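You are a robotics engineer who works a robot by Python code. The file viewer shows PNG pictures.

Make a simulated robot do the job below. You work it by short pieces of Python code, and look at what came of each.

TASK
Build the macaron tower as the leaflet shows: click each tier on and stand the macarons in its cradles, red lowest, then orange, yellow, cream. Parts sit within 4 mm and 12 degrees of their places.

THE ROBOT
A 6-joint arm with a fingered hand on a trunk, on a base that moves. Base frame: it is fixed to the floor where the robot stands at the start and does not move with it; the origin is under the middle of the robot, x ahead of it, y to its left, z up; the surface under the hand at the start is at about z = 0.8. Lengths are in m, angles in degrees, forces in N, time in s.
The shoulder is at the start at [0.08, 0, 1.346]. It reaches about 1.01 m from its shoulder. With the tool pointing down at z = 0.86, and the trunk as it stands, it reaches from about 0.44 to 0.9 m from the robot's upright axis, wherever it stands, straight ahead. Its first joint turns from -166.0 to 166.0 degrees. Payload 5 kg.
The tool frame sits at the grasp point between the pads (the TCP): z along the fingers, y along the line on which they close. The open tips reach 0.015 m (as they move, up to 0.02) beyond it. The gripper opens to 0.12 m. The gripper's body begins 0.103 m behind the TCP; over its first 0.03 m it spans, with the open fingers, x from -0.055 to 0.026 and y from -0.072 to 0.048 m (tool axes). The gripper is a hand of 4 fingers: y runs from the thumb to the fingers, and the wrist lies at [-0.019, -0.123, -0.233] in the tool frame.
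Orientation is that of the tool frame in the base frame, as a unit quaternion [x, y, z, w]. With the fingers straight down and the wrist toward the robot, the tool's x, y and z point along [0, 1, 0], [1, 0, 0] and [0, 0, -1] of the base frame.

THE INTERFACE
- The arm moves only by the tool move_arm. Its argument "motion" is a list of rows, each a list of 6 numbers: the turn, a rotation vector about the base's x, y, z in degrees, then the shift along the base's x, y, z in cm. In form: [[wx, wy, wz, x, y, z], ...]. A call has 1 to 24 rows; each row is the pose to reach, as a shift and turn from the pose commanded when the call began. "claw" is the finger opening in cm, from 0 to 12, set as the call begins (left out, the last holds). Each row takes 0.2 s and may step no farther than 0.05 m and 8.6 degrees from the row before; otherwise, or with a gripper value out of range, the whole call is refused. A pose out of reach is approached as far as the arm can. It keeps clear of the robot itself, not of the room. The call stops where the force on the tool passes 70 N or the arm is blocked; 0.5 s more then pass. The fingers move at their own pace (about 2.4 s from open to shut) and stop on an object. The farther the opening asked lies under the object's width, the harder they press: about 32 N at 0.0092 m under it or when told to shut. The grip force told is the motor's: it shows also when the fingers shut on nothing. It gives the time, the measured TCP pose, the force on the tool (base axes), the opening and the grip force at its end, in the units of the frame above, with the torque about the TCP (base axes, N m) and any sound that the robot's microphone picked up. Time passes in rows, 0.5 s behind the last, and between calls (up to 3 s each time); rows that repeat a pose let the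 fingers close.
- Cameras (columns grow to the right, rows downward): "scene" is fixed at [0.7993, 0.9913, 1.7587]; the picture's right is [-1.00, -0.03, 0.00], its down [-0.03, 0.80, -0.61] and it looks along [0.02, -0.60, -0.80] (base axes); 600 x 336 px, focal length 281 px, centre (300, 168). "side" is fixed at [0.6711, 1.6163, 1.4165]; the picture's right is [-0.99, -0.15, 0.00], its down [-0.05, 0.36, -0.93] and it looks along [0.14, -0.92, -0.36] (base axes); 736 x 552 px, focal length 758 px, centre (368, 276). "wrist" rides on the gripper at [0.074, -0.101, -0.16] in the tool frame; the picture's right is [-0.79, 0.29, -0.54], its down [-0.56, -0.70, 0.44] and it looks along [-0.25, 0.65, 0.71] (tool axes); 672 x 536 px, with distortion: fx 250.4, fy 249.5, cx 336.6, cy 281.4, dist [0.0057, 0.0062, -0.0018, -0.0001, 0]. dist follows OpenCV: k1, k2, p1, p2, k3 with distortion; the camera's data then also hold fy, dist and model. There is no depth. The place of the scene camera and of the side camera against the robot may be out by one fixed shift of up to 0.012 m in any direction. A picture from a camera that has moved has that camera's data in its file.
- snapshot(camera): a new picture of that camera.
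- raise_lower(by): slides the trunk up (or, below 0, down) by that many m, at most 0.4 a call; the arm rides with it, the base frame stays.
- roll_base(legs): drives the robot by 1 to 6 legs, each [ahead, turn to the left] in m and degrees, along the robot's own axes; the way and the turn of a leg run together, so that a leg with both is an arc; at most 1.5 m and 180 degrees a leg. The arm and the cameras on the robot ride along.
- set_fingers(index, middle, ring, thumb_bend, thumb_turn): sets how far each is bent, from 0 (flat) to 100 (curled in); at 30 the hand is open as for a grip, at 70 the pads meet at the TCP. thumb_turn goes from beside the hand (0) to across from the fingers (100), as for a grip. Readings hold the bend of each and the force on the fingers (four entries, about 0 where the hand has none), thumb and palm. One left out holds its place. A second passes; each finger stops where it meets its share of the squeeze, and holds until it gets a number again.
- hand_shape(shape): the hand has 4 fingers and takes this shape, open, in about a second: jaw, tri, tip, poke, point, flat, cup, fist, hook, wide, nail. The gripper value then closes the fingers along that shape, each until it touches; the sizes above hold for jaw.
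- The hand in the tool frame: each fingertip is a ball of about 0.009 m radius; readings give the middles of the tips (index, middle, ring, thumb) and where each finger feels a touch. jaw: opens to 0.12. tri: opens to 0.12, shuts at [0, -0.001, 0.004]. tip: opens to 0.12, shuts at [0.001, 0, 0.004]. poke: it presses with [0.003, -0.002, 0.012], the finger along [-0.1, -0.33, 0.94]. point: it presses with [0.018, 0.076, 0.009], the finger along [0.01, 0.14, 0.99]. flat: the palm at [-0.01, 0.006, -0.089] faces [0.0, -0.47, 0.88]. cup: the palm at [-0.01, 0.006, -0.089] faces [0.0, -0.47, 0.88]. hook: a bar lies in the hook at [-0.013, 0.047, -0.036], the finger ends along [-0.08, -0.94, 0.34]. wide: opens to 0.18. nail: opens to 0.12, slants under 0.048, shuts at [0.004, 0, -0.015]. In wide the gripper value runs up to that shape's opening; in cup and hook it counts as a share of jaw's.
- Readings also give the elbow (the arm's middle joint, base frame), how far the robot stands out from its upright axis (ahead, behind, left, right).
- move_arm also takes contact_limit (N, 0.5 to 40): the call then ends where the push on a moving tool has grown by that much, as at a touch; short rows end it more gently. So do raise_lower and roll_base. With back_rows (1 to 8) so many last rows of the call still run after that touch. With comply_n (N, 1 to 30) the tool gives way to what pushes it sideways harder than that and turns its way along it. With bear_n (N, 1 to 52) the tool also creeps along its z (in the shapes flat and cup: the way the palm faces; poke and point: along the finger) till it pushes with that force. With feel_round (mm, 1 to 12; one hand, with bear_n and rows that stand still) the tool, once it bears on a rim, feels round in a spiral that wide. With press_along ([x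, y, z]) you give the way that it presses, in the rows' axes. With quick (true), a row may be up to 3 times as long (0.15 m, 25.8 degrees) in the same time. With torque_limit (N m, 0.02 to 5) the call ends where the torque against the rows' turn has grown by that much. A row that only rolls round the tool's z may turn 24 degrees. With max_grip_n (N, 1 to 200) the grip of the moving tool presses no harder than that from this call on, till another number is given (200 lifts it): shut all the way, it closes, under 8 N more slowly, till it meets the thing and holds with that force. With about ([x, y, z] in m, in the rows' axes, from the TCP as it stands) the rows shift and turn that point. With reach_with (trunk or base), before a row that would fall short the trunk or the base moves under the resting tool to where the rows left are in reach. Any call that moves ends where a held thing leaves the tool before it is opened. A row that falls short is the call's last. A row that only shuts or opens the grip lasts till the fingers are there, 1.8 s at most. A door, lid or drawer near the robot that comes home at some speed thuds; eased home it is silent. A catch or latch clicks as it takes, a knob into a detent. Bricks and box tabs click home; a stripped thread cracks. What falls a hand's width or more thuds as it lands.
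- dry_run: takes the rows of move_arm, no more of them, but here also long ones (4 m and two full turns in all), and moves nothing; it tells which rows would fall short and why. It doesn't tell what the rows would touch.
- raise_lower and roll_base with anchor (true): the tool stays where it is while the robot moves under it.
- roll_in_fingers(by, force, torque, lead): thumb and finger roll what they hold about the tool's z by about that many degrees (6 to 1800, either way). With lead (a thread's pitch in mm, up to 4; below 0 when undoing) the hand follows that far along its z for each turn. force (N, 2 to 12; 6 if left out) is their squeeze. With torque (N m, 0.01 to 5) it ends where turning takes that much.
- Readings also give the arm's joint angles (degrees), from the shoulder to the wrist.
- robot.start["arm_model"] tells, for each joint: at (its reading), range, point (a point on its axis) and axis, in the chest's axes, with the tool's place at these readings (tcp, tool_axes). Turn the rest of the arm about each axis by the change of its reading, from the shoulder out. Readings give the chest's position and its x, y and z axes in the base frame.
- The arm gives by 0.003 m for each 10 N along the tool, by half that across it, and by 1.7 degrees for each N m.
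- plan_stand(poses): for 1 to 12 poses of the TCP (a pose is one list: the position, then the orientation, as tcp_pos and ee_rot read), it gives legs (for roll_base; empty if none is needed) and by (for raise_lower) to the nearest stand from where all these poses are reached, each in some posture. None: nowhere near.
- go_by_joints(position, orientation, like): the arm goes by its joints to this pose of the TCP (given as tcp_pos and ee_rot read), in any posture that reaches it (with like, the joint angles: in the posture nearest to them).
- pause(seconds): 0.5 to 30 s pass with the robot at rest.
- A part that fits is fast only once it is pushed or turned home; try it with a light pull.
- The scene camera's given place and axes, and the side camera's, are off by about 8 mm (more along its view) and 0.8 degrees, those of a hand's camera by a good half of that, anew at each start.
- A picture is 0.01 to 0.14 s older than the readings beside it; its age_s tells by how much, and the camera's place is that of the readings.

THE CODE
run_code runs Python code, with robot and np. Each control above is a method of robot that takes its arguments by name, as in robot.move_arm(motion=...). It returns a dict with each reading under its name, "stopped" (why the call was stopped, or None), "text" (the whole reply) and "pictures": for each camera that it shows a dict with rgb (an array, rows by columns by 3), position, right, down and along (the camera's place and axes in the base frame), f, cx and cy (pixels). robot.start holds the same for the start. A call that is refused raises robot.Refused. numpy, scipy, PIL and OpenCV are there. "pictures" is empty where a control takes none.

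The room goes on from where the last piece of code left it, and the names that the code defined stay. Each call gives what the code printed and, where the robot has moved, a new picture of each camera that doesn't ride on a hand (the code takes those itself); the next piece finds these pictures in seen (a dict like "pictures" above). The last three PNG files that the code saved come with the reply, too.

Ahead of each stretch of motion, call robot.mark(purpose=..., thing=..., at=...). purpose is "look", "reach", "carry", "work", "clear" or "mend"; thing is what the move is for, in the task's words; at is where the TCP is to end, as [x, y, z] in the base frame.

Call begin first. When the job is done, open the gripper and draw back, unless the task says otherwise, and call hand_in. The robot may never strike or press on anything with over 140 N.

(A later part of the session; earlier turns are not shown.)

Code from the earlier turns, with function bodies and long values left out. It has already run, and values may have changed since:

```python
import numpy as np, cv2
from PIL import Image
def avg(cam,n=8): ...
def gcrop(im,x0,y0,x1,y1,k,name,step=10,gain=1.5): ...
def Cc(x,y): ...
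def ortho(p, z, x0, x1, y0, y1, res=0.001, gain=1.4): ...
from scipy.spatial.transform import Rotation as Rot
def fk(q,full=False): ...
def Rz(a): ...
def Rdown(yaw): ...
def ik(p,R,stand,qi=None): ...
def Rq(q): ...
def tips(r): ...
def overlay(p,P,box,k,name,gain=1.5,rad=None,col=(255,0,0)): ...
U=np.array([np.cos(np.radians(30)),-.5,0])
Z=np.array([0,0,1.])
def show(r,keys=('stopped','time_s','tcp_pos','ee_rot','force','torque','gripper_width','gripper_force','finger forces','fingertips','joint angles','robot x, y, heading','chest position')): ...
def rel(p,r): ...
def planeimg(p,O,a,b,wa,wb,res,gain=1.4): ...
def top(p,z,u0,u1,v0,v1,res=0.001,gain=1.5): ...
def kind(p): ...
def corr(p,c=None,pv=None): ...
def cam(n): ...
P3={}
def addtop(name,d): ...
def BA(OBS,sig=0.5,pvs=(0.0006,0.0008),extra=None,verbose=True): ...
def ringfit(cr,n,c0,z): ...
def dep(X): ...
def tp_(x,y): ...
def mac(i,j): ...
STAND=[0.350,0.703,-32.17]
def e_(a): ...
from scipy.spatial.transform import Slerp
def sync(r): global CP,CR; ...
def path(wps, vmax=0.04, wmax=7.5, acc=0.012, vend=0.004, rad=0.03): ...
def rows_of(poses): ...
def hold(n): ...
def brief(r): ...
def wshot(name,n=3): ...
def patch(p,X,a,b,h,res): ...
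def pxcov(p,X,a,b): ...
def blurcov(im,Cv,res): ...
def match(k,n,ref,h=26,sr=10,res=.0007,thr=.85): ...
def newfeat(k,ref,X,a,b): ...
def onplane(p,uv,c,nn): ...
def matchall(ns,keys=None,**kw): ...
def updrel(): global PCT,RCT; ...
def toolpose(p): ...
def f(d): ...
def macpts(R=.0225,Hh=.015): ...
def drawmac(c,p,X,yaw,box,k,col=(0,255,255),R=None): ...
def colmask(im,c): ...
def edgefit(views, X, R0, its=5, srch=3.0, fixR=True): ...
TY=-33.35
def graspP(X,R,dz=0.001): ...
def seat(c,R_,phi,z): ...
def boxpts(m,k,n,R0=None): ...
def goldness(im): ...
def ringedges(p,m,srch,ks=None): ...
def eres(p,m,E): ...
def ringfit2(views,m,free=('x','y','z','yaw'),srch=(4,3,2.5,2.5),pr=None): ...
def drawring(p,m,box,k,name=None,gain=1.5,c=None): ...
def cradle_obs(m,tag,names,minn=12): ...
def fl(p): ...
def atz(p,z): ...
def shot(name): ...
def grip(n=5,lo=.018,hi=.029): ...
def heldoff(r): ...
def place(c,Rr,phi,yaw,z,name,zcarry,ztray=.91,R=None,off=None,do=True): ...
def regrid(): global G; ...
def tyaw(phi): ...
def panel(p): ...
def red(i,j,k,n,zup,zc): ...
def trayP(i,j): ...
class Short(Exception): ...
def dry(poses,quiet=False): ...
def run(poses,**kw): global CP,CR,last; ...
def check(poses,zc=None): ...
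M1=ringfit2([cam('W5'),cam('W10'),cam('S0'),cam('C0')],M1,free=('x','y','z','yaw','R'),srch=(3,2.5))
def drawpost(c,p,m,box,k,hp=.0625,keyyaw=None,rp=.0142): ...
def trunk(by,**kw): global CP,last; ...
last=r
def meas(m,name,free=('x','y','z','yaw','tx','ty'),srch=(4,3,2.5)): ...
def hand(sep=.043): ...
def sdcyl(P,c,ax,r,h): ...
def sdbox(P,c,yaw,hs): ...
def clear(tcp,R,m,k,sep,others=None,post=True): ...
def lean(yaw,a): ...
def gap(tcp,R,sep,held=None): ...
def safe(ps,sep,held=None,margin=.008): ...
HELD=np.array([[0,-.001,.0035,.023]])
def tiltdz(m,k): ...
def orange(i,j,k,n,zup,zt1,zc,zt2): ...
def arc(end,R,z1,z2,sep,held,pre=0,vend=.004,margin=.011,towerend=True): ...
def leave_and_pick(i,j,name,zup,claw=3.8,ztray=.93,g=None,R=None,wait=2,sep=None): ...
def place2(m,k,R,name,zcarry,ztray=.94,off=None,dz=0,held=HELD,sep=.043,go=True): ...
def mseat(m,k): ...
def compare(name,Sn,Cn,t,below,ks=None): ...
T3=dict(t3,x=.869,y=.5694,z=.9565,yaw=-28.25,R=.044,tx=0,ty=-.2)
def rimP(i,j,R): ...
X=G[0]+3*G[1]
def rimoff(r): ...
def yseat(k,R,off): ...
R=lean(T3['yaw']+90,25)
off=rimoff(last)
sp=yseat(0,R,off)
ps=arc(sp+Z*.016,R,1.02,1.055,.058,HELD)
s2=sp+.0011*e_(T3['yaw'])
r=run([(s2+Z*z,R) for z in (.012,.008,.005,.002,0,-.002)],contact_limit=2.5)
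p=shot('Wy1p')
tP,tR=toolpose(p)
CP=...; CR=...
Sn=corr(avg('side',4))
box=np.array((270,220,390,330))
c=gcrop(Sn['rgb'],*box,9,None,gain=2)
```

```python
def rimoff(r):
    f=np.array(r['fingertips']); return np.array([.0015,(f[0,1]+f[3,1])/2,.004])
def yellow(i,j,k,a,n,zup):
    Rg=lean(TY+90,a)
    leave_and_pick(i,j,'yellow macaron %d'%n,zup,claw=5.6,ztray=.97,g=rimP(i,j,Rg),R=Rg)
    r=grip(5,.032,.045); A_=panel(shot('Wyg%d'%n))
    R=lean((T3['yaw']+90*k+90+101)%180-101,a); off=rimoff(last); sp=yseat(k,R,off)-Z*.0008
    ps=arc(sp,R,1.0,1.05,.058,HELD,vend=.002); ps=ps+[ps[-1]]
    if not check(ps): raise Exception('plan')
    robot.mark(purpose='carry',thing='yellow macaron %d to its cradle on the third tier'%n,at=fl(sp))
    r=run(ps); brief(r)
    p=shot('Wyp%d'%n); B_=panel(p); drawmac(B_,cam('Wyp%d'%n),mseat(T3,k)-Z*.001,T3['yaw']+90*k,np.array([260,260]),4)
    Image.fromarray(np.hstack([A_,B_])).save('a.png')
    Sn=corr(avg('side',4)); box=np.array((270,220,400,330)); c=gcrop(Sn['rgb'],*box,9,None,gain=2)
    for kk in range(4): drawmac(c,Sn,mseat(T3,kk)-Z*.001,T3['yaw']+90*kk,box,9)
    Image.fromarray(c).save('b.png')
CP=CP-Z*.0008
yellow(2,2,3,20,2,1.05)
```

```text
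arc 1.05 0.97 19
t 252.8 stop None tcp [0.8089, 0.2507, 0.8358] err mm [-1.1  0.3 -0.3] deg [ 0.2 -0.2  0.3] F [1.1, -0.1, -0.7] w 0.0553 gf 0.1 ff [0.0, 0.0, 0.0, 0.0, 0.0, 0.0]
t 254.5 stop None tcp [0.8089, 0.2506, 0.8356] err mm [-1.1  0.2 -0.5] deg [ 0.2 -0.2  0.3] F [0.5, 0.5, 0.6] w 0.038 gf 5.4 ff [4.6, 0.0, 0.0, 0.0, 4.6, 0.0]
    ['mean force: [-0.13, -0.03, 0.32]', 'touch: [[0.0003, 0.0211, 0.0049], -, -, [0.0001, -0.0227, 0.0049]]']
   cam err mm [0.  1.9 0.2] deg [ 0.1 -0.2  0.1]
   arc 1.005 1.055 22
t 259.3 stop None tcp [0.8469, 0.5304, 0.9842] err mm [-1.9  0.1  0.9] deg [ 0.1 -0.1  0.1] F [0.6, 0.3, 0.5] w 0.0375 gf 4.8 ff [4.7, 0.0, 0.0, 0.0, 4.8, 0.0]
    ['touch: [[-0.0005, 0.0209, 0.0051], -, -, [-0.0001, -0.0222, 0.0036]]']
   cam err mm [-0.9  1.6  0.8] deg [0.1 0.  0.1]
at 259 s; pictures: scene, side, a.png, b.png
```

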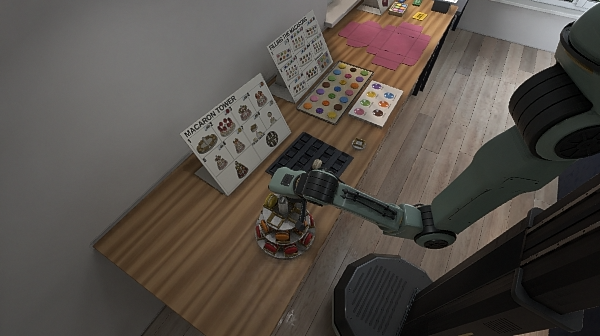

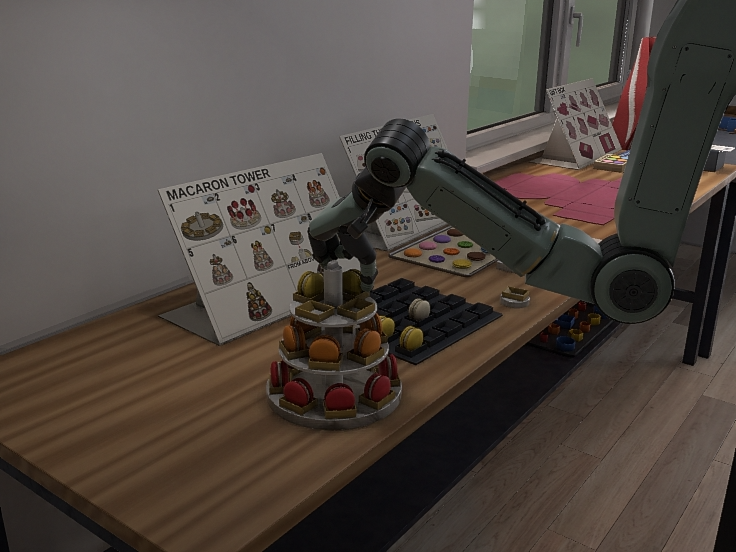

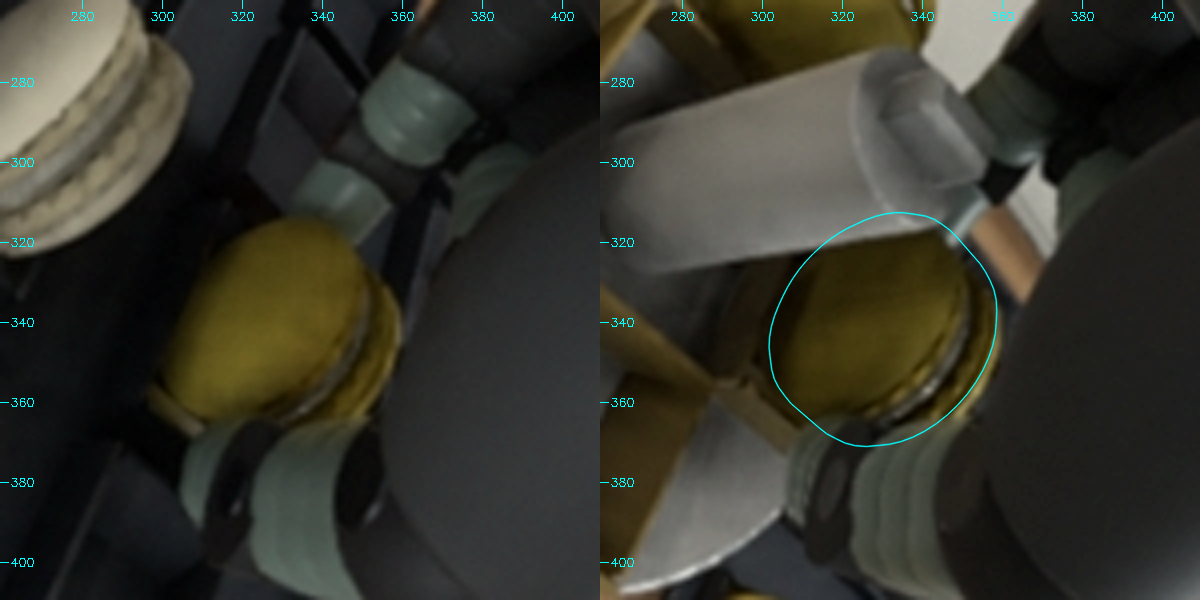

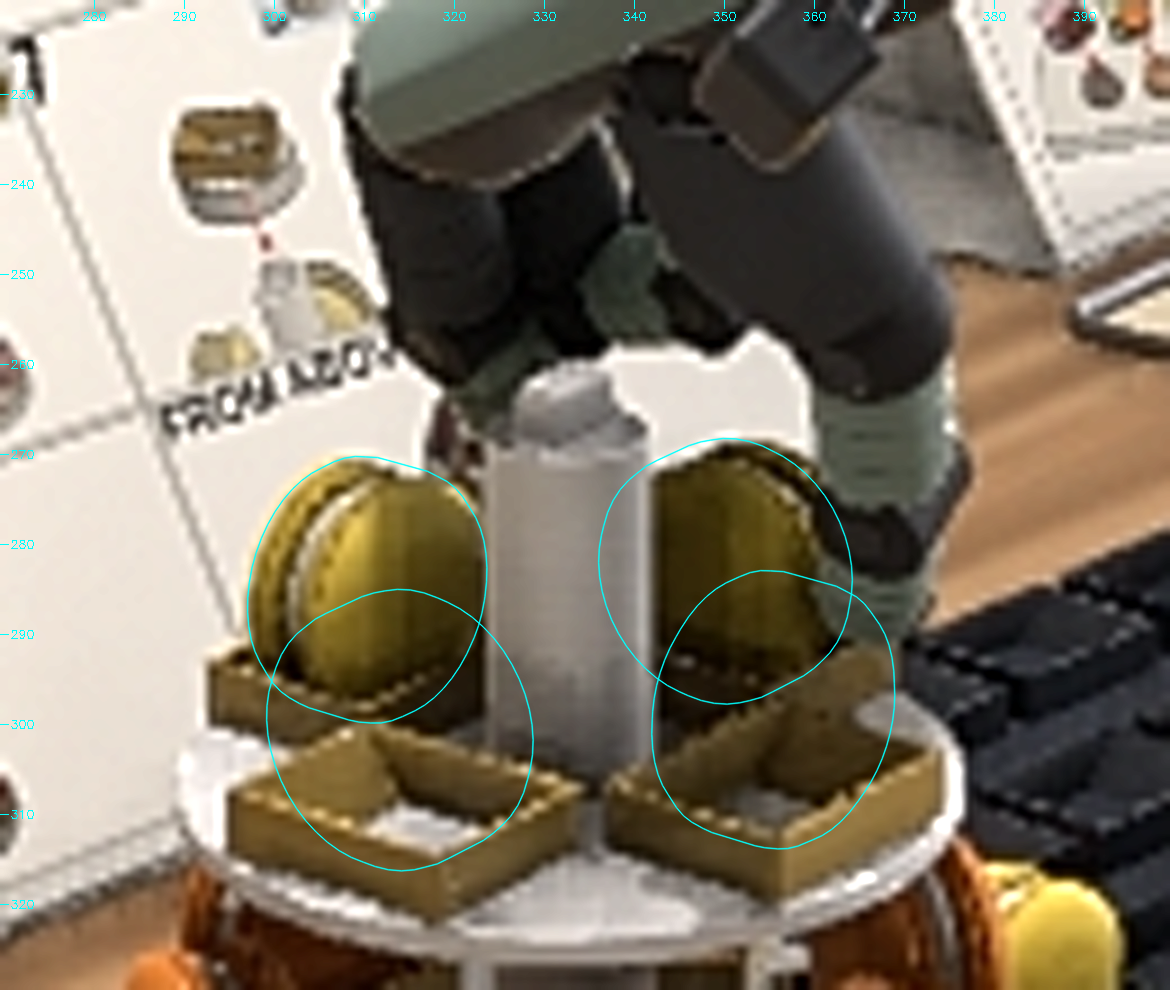

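```python
CP=CP+np.array([-.0006,.0006,0])
yellow(1,0,1,25,3,1.05)
```

```text
arc 1.05 0.97 22
t 265.1 stop None tcp [0.8133, 0.3781, 0.8351] err mm [-0.4  1.2 -0.9] deg [ 0.3 -0.  -0.1] F [-0.1, 0.0, -0.3] w 0.0568 gf 0.0 ff [0.0, 0.0, 0.0, 0.1, 0.0, 0.1]
t 266.8 stop None tcp [0.8132, 0.3782, 0.8356] err mm [-0.5  1.3 -0.4] deg [ 0.2  0.1 -0.1] F [0.4, -0.5, -0.1] w 0.0357 gf 4.6 ff [5.6, 0.0, 0.1, 0.1, 5.5, 0.1]
    ['mean force: [0.1, 0.14, 0.18]', 'touch: [[-0.0002, 0.0213, 0.005], -, -, [0.0, -0.0218, 0.0044]]']
   cam err mm [ 0.2  2.3 -0.8] deg [ 0.1  0.2 -0.1]
   arc 1.05 1.07 23
t 271.9 stop None tcp [0.8913, 0.6068, 0.9862] err mm [ 0.9 -1.4  2.9] deg [-0.  -0.4 -0.1] F [-0.1, 0.7, 9.4] w 0.0354 gf 4.8 ff [6.5, 0.1, 0.0, 0.0, 6.9, 0.1]
    ['touch: [[0.0005, 0.0199, 0.0059], -, -, [-0.0005, -0.0207, 0.0049]]']
   cam err mm [0.3 1.  3.3] deg [-0.  -0.4  0. ]
at 272 s; pictures: scene, side, a.png, b.png
```

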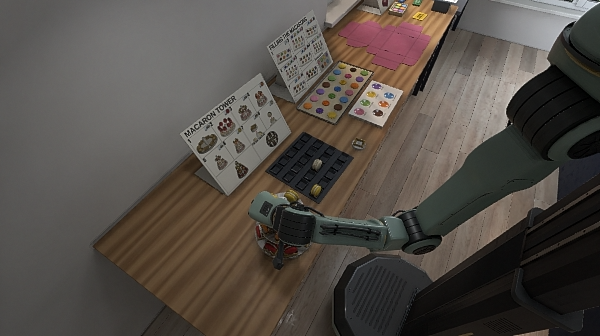

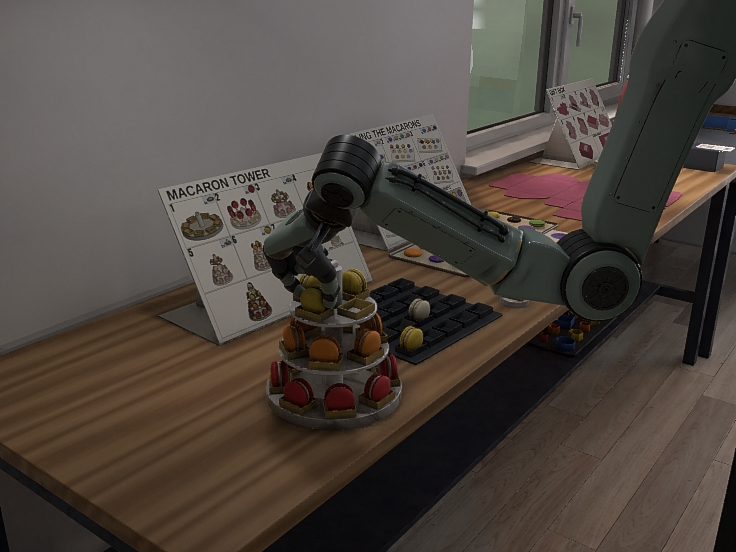

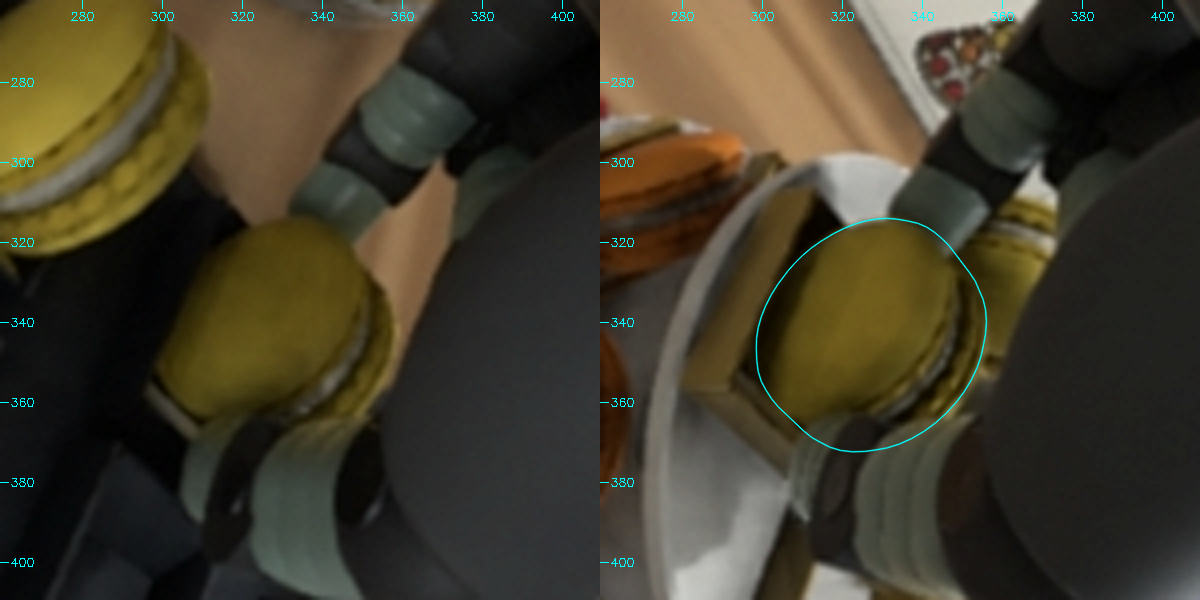

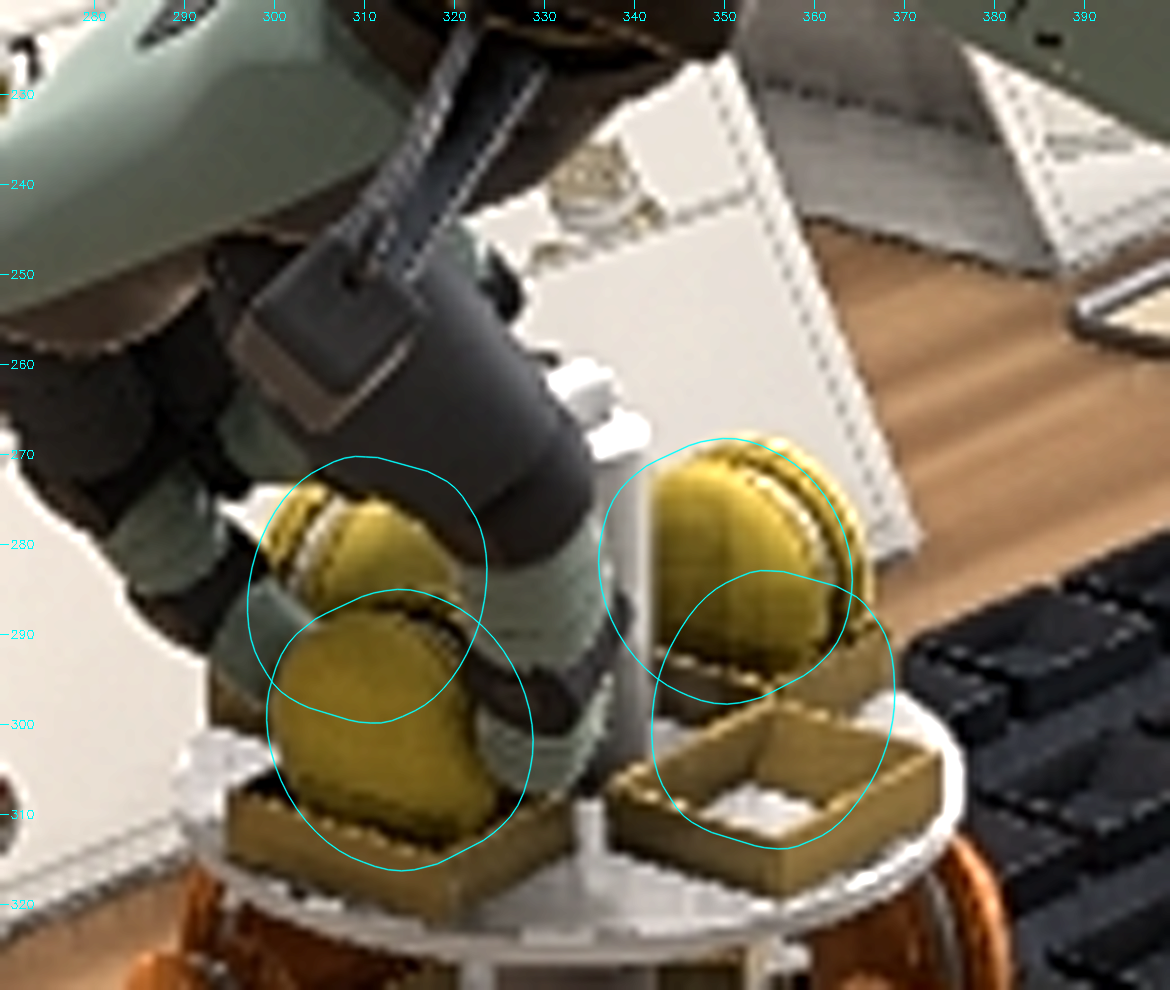

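```python
Rg=lean(TY+90,25); g=rimP(0,0,Rg)-Z*.0007
keep=CP.copy(); CP=CP+Z*.003
ps=arc(g,Rg,1.06,.97,.0715,None,pre=2,towerend=False); CP=keep
assert check(ps)
robot.mark(purpose='reach',thing='yellow macaron 4',at=fl(g))
r=run(ps,claw=5.6); brief(r)
r=grip(5,.032,.045); Image.fromarray(panel(shot('Wyg4'))).save('c.png')
Sn=corr(avg('side',8)); Cn=corr(avg('scene',8)); box=np.array((280,250,390,330)); c=gcrop(Sn['rgb'],*box,11,None,gain=2)
for kk in (0,1,3): drawmac(c,Sn,mseat(T3,kk)-Z*.001,T3['yaw']+90*kk,box,11)
drawring(Sn,T3,box,11,c=c); Image.fromarray(c).save('a.png')
box=np.array((255,185,315,245)); c=gcrop(Cn['rgb'],*box,16,None,gain=1.6)
for kk in (0,1,3): drawmac(c,Cn,mseat(T3,kk)-Z*.001,T3['yaw']+90*kk,box,16)
Image.fromarray(c).save('b.png')
```

```text
arc 1.065 1.005 24
t 277.1 stop None tcp [0.7584, 0.4109, 0.8344] err mm [-0.  -2.2 -0.9] deg [-0.1 -0.   0.1] F [0.1, -0.1, 0.6] w 0.0555 gf 0.0 ff [0.0, 0.0, 0.0, 0.0, 0.0, 0.0]
t 278.8 stop None tcp [0.7587, 0.4113, 0.8349] err mm [ 0.3 -1.8 -0.4] deg [-0.1 -0.   0.1] F [0.7, 1.2, 1.6] w 0.038 gf 4.8 ff [5.5, 0.0, 0.0, 0.1, 3.8, 0.0]
    ['mean force: [0.32, 0.75, 0.29]', 'touch: [[0.0001, 0.0203, 0.0056], -, -, [0.001, -0.0231, 0.0042]]']
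   cam err mm [ 0.2 -0.5  1.3] deg [-0.1 -0.   0.1]
at 279 s; pictures: scene, side, c.png, a.png, b.png
```

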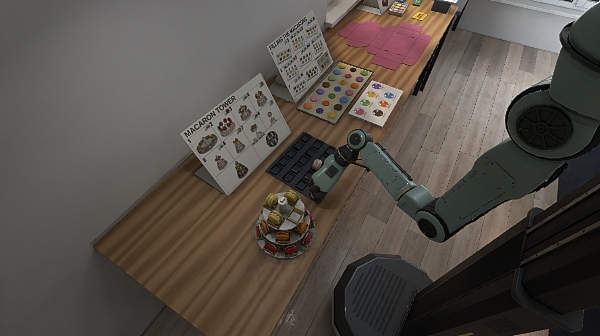

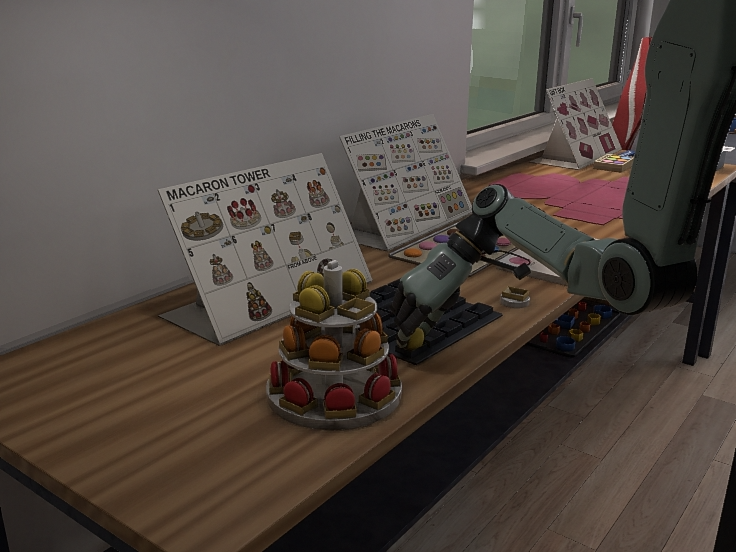

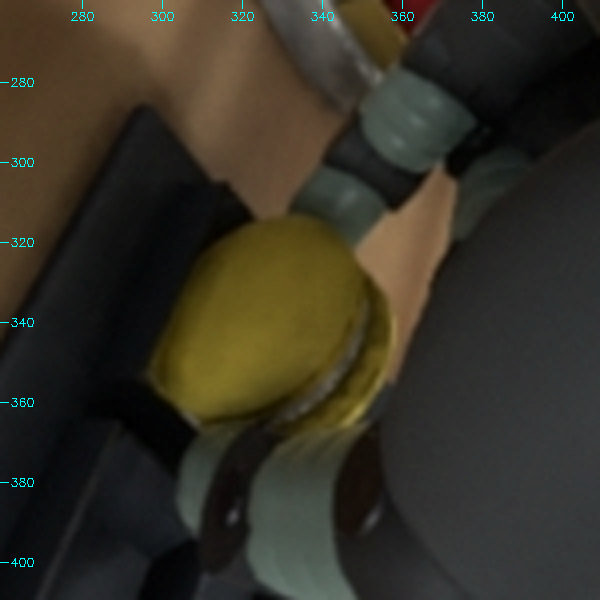

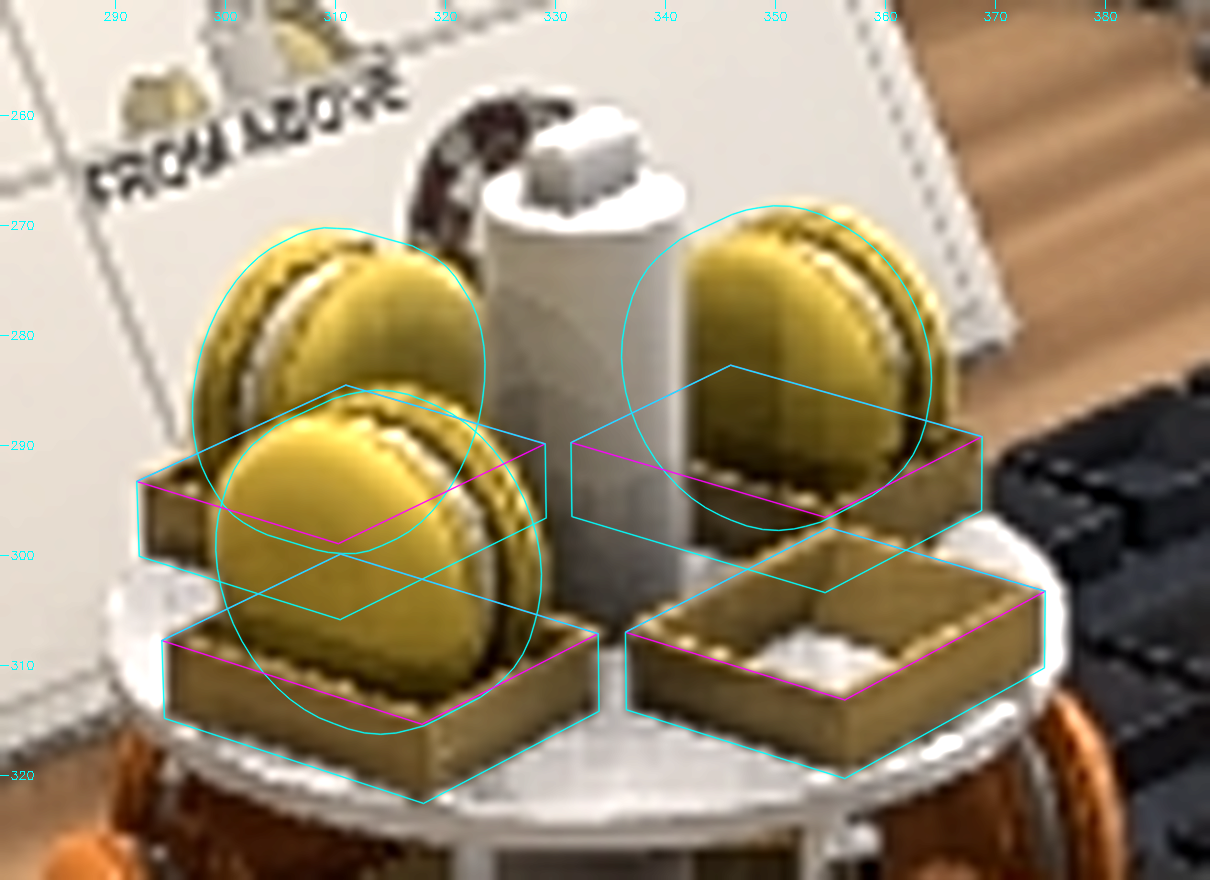

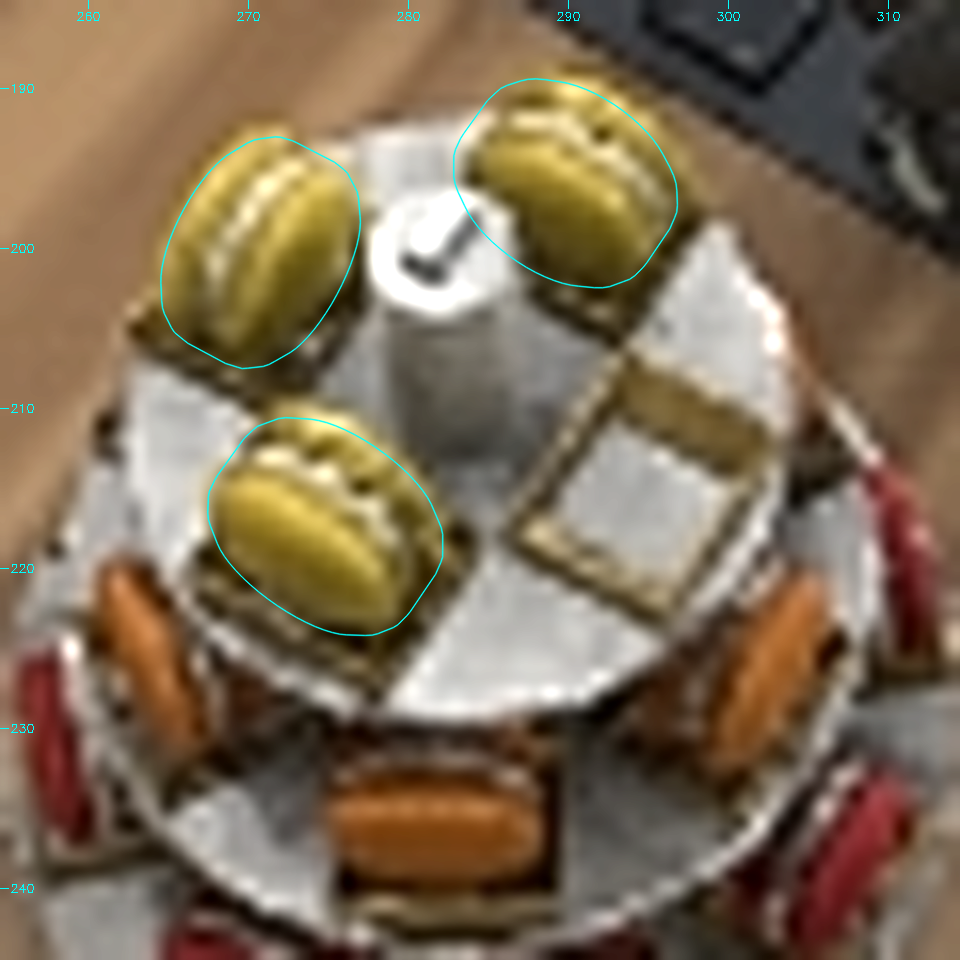

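```python
R=lean(T3['yaw']+90,25); off=rimoff(last); sp=yseat(2,R,off)-Z*.0003
ps=arc(sp,R,1.0,1.05,.058,HELD,vend=.002); ps=ps+[ps[-1]]
assert check(ps)
robot.mark(purpose='carry',thing='yellow macaron 4 to its cradle on the third tier',at=fl(sp))
r=run(ps); brief(r)
p=shot('Wyp4'); box=np.array((230,230,420,420)); c=gcrop(p['rgb'],*box,5,None,step=20,gain=1.8)
for kk in range(4): drawmac(c,cam('Wyp4'),mseat(T3,kk)-Z*.001,T3['yaw']+90*kk,box,5)
Image.fromarray(c).save('a.png')
Sn=corr(avg('side',4)); box=np.array((280,230,400,330)); c=gcrop(Sn['rgb'],*box,9,None,gain=2)
for kk in range(4): drawmac(c,Sn,mseat(T3,kk)-Z*.001,T3['yaw']+90*kk,box,9)
Image.fromarray(c).save('b.png')
# the top tier on the table
M4=dict(M1,n=1,R=0.,x=P3['top'][0]+.002,y=P3['top'][1]-.001,z=.817,yaw=0)
best=[]
for y0 in (50,60,70,80): 
    best.append(ringfit2([cam('S0'),cam('C0')],dict(M4,yaw=y0),free=('x','y','z','yaw'),srch=(3,2.5,2)))
print(P3['top'])
c=drawring(cam('S0'),best[1],np.array((490,275,545,320)),14); c2=drawring(cam('C0'),best[1],np.array((345,130,373,156)),24); Image.fromarray(np.hstack([c[:624],c2])).save('c.png')
```

```text
arc 1.04 1.06 16
t 282.5 stop None tcp [0.8322, 0.5901, 0.9846] err mm [ 1.2 -2.2  0.8] deg [ 0.2  0.  -0.3] F [-0.2, -1.0, 0.6] w 0.0373 gf 4.9 ff [5.0, 0.1, 0.1, 0.0, 4.9, 0.1]
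    ['touch: [[0.0004, 0.0192, 0.0057], -, -, [0.0014, -0.0235, 0.0046]]']
   cam err mm [0.1 0.7 1.9] deg [ 0.2  0.1 -0.3]
{'x': 0.5672, 'y': 0.1513, 'z': 0.8161, 'yaw': 69.1564} [15, 6] [0.17, 0.1]
{'x': 0.5667, 'y': 0.1513, 'z': 0.816, 'yaw': 65.802} [16, 7] [0.16, 0.07]
{'x': 0.5675, 'y': 0.1512, 'z': 0.816, 'yaw': 70.5709} [14, 7] [0.16, 0.07]
{'x': 0.5677, 'y': 0.1515, 'z': 0.8161, 'yaw': 71.0724} [15, 6] [0.16, 0.11]
[0.5677696  0.15326695 0.8266952 ]
at 283 s; pictures: scene, side, a.png, b.png, c.png
```

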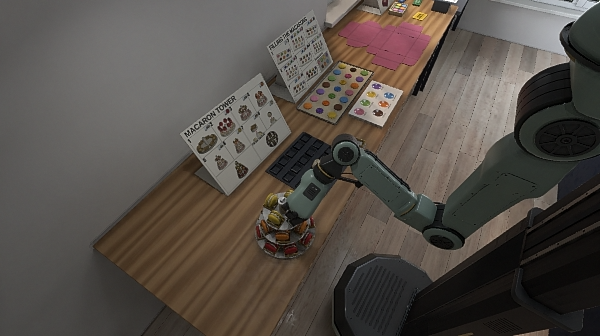

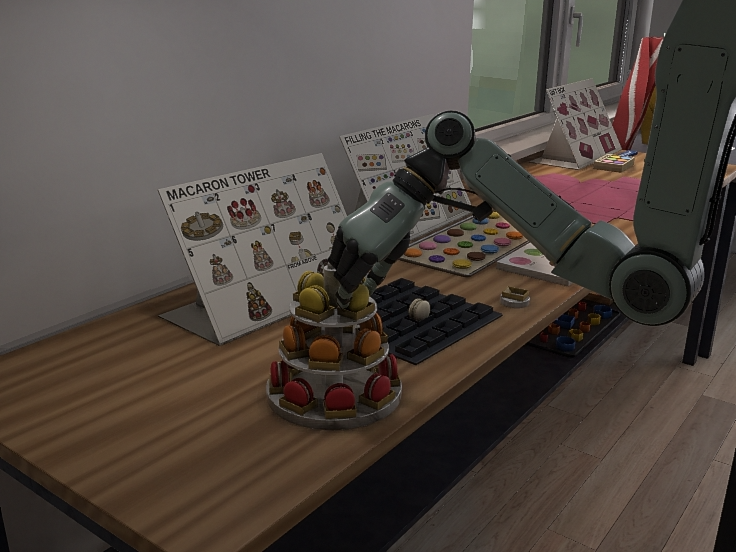

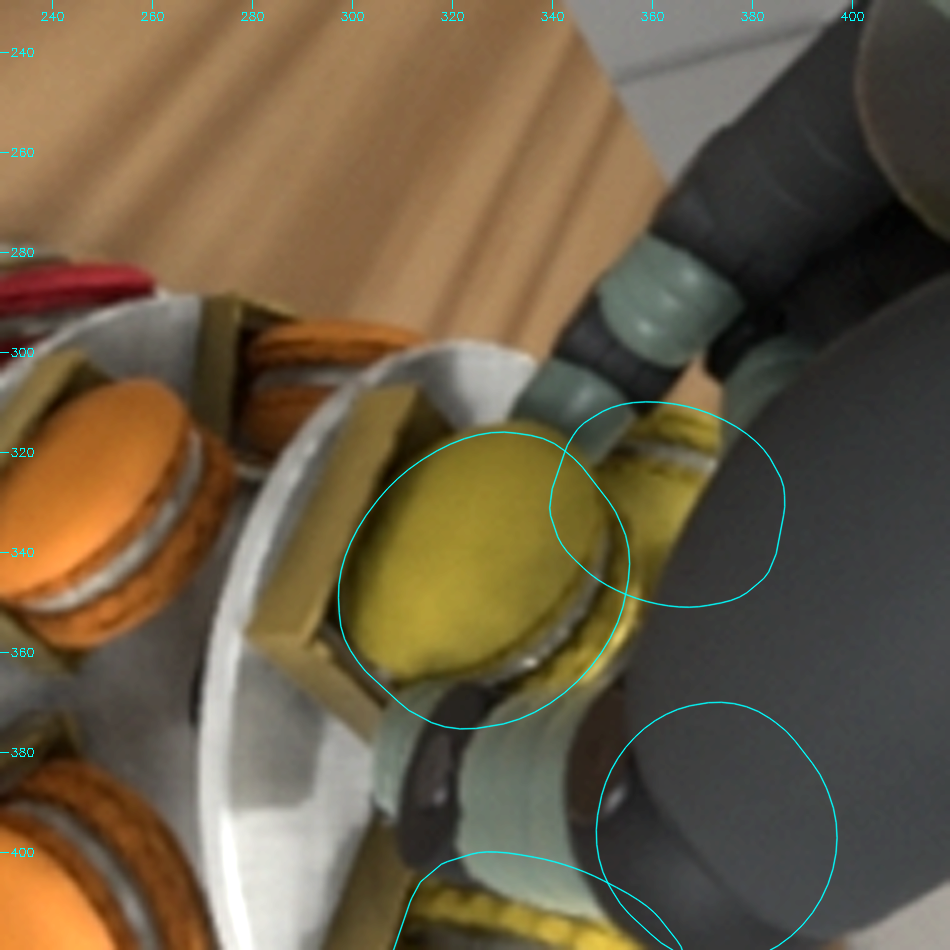

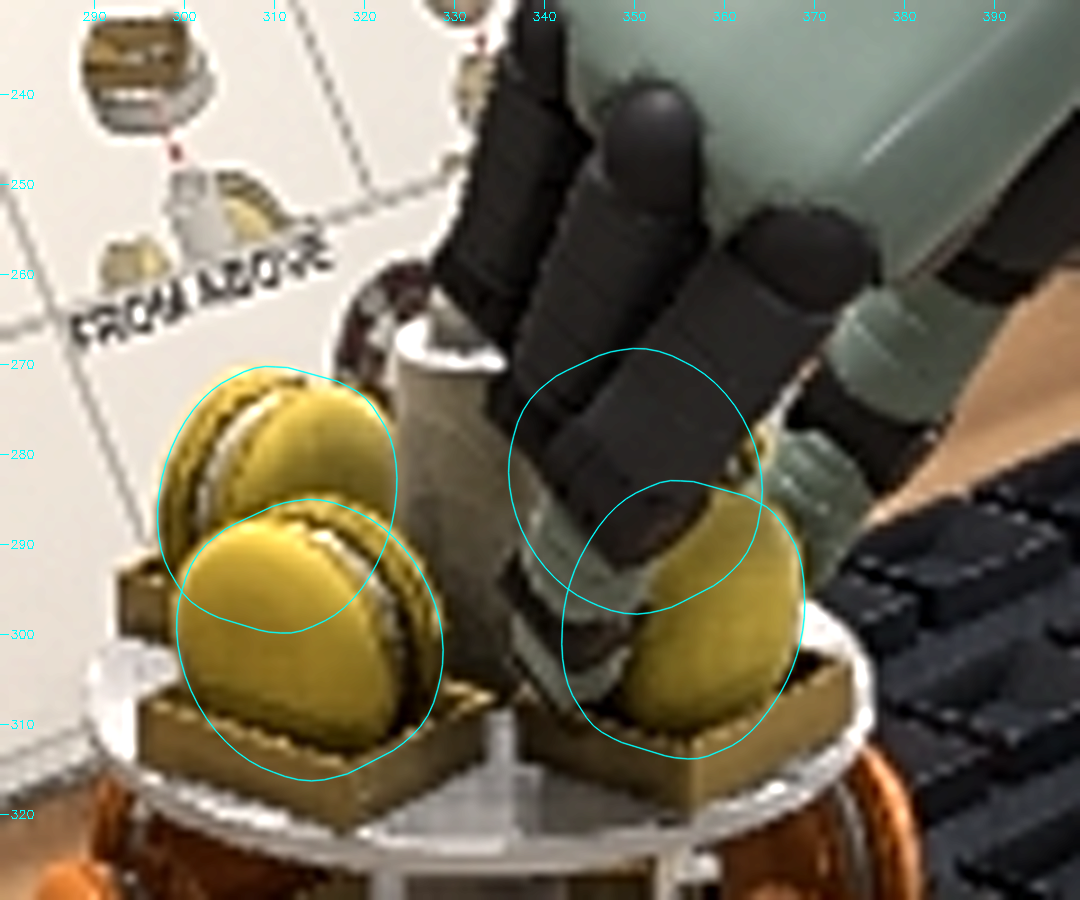

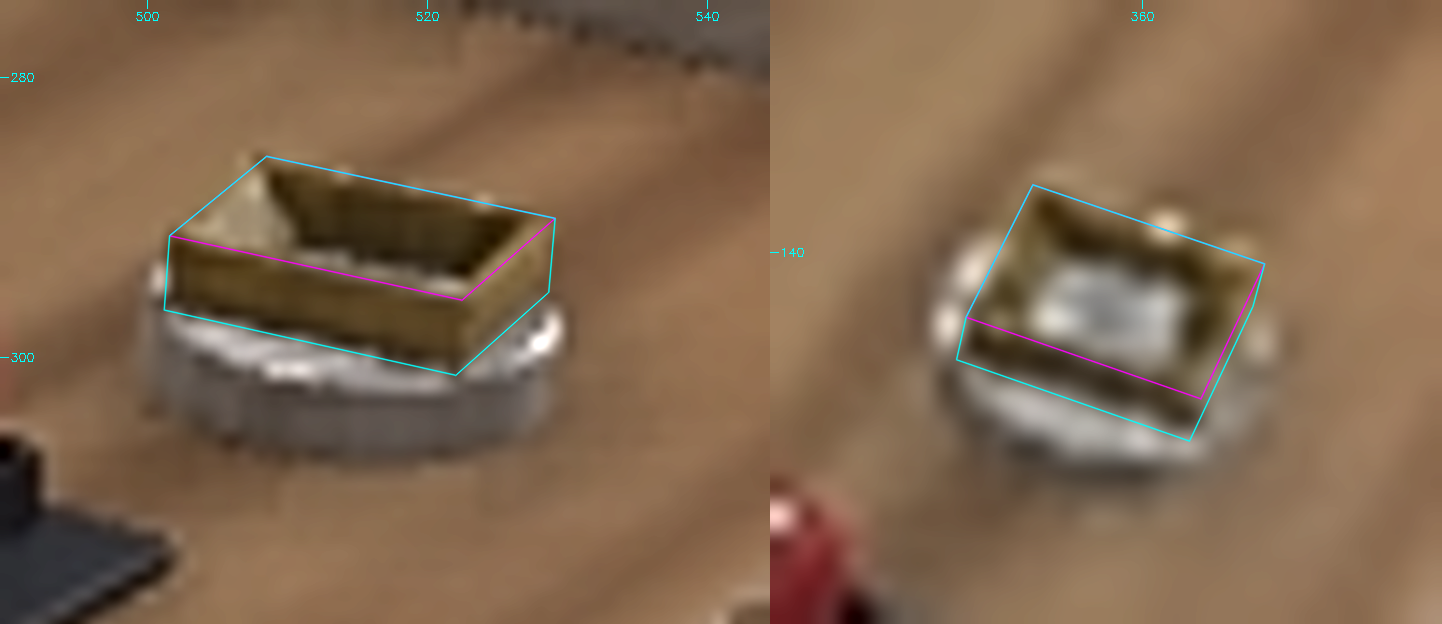

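```python
M4=dict(M4,x=.5672,y=.1513,z=.816,yaw=68.5)
Y4=M4['yaw']-180; R4=Rdown(Y4)
g4=np.array([M4['x'],M4['y'],.8295])+.001*e_(Y4)
h4=atz(g4,.87)
first=hold(2)+path([(atz(CP,1.045),None)],vend=.012)
keep=(CP.copy(),CR.copy()); CP,CR=first[-1][0].copy(),first[-1][1]
second=path([(atz(CP,1.062),None,.015),(atz(h4,.95),R4,.035),(h4,None)],vmax=.046,wmax=8.4,acc=.025,vend=.006)
ok=safe(second,.0715); print(len(first),len(second),ok)
CP,CR=keep
print(check(first+second))
q=np.array(last['joint angles']); 
for p_,R_ in second[::3]: q,e=ik(p_,R_,STAND+[1.467],q); print(p_.round(3),q.round(),round(e,4))
```

```text
gaps mm {'ring2': 30, 'post2': 24}
6 25 True
True
[0.829 0.589 1.059] [  -6.    2.    0.  134.   38. -106.  -76.] 0.0
[0.796 0.534 1.047] [  3.  -6.   0. 138.  34. -95. -67.] 0.0
[0.758 0.47  1.031] [ 12. -13.   0. 140.  28. -84. -56.] 0.0
[0.719 0.406 1.015] [ 19. -16.   0. 139.  19. -75. -40.] 0.0
[0.681 0.342 0.998] [ 23. -15.   0. 135.   6. -71. -20.] 0.0
[0.643 0.278 0.982] [ 26. -10.   0. 129.  -7. -74.   2.] 0.0
[0.605 0.213 0.966] [ 29.  -1.   0. 120. -18. -80.  22.] 0.0
[0.575 0.164 0.95 ] [ 32.   8.   0. 108. -26. -89.  42.] 0.0
[0.567 0.15  0.87 ] [ 33.   7.   0.  96. -26. -76.  46.] 0.0
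at 283 s; pictures: scene, side
```

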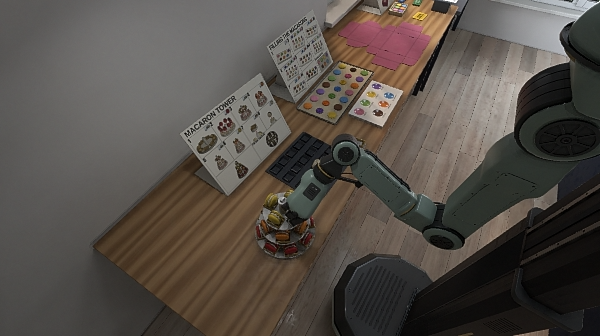

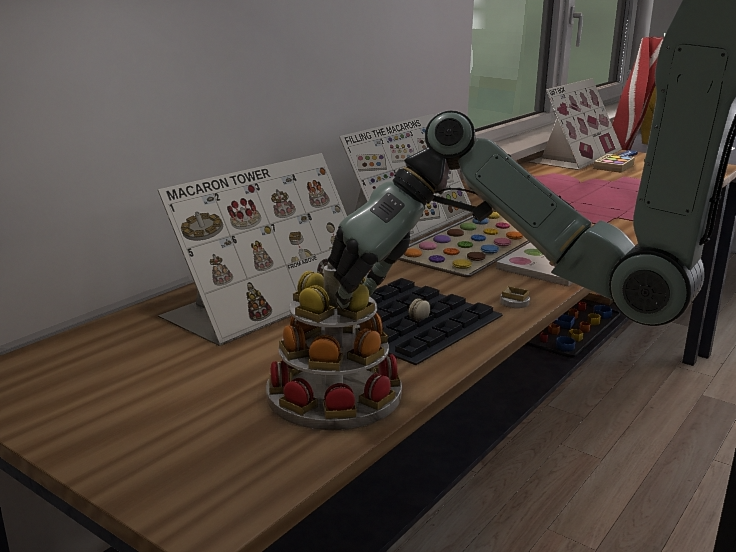

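```python
h4=atz(g4,.88)
first=hold(2)+path([(atz(CP,1.055),None)],vend=.012)
keep=(CP.copy(),CR.copy()); CP,CR=first[-1][0].copy(),first[-1][1]
Rm=Slerp([0,1],Rot.from_matrix(np.array([CR,R4])))(.5).as_matrix()
mid=(CP+atz(h4,.94))/2+U*.045+Z*.015
second=path([(mid,Rm,.12),(atz(h4,.94),R4,.035),(h4,None)],vmax=.048,wmax=8.45,acc=.03,vend=.008)
ok=safe(second,.0715); print(len(first),len(second),ok)
CP,CR=keep
assert ok and check(first+second) and len(second)<=24
robot.mark(purpose='clear',thing='yellow macaron 4',at=fl(first[-1][0]))
r=run(first,claw=5.6); brief(r)
robot.mark(purpose='reach',thing='top tier (one cradle)',at=fl(g4))
r=run(second,claw=4.5); brief(r); print(r['fingertips'])
p=shot('Wt4'); Sn=corr(avg('side',4)); Cn=corr(avg('scene',4))
m=ringfit2([cam('Wt4'),cam('S0'),cam('C0')],M4,free=('x','y','z','yaw'),srch=(5,4,3,2.5))
box=np.array((245,305,365,425)); c=drawring(cam('Wt4'),m,box,9); Image.fromarray(c).save('a.png')
tP,tR=toolpose(p); print(tP,CP,tR.T@(np.array([m['x'],m['y'],m['z']])-tP))
box=np.array((280,250,390,330)); c=gcrop(Sn['rgb'],*box,11,None,gain=1.8)
for kk in range(4): drawmac(c,Sn,mseat(T3,kk)-Z*.001,T3['yaw']+90*kk,box,11)
Image.fromarray(c).save('b.png')
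```

```text
gaps mm {'ring2': 27, 'post2': 15}
7 24 True
t 285.4 stop None tcp [0.8311, 0.592, 1.0553] err mm [ 0.1 -0.3  0.3] deg [ 0.1 -0.1 -0.2] F [-0.3, -0.1, -0.3] w 0.056 gf 0.2 ff [0.0, 0.0, 0.0, 0.0, 0.0, 0.0]
t 290.7 stop None tcp [0.5671, 0.1495, 0.8789] err mm [ 0.3 -0.9 -1.1] deg [ 0.2 -0.   0.3] F [0.2, -0.4, -0.3] w 0.0442 gf 0.0 ff [0.0, 0.0, 0.0, 0.0, 0.1, 0.0]
[[0.0003, 0.0307, 0.0048], [-0.0116, -0.0051, -0.055], [-0.0324, -0.0076, -0.0651], [0.0004, -0.0327, 0.0038]]
   cam err mm [-0.1 -0.1 -0.2] deg [ 0.3 -0.1  0.1]
{'x': 0.5682, 'y': 0.1514, 'z': 0.8163, 'yaw': 68.7523} [48, 14, 7] [0.15, 0.19, 0.15]
[0.56676641 0.15026572 0.87981114] [0.5668335  0.15036958 0.88      ] [ 0.00088839 -0.0012871   0.0635518 ]
at 291 s; pictures: scene, side, a.png, b.png
```

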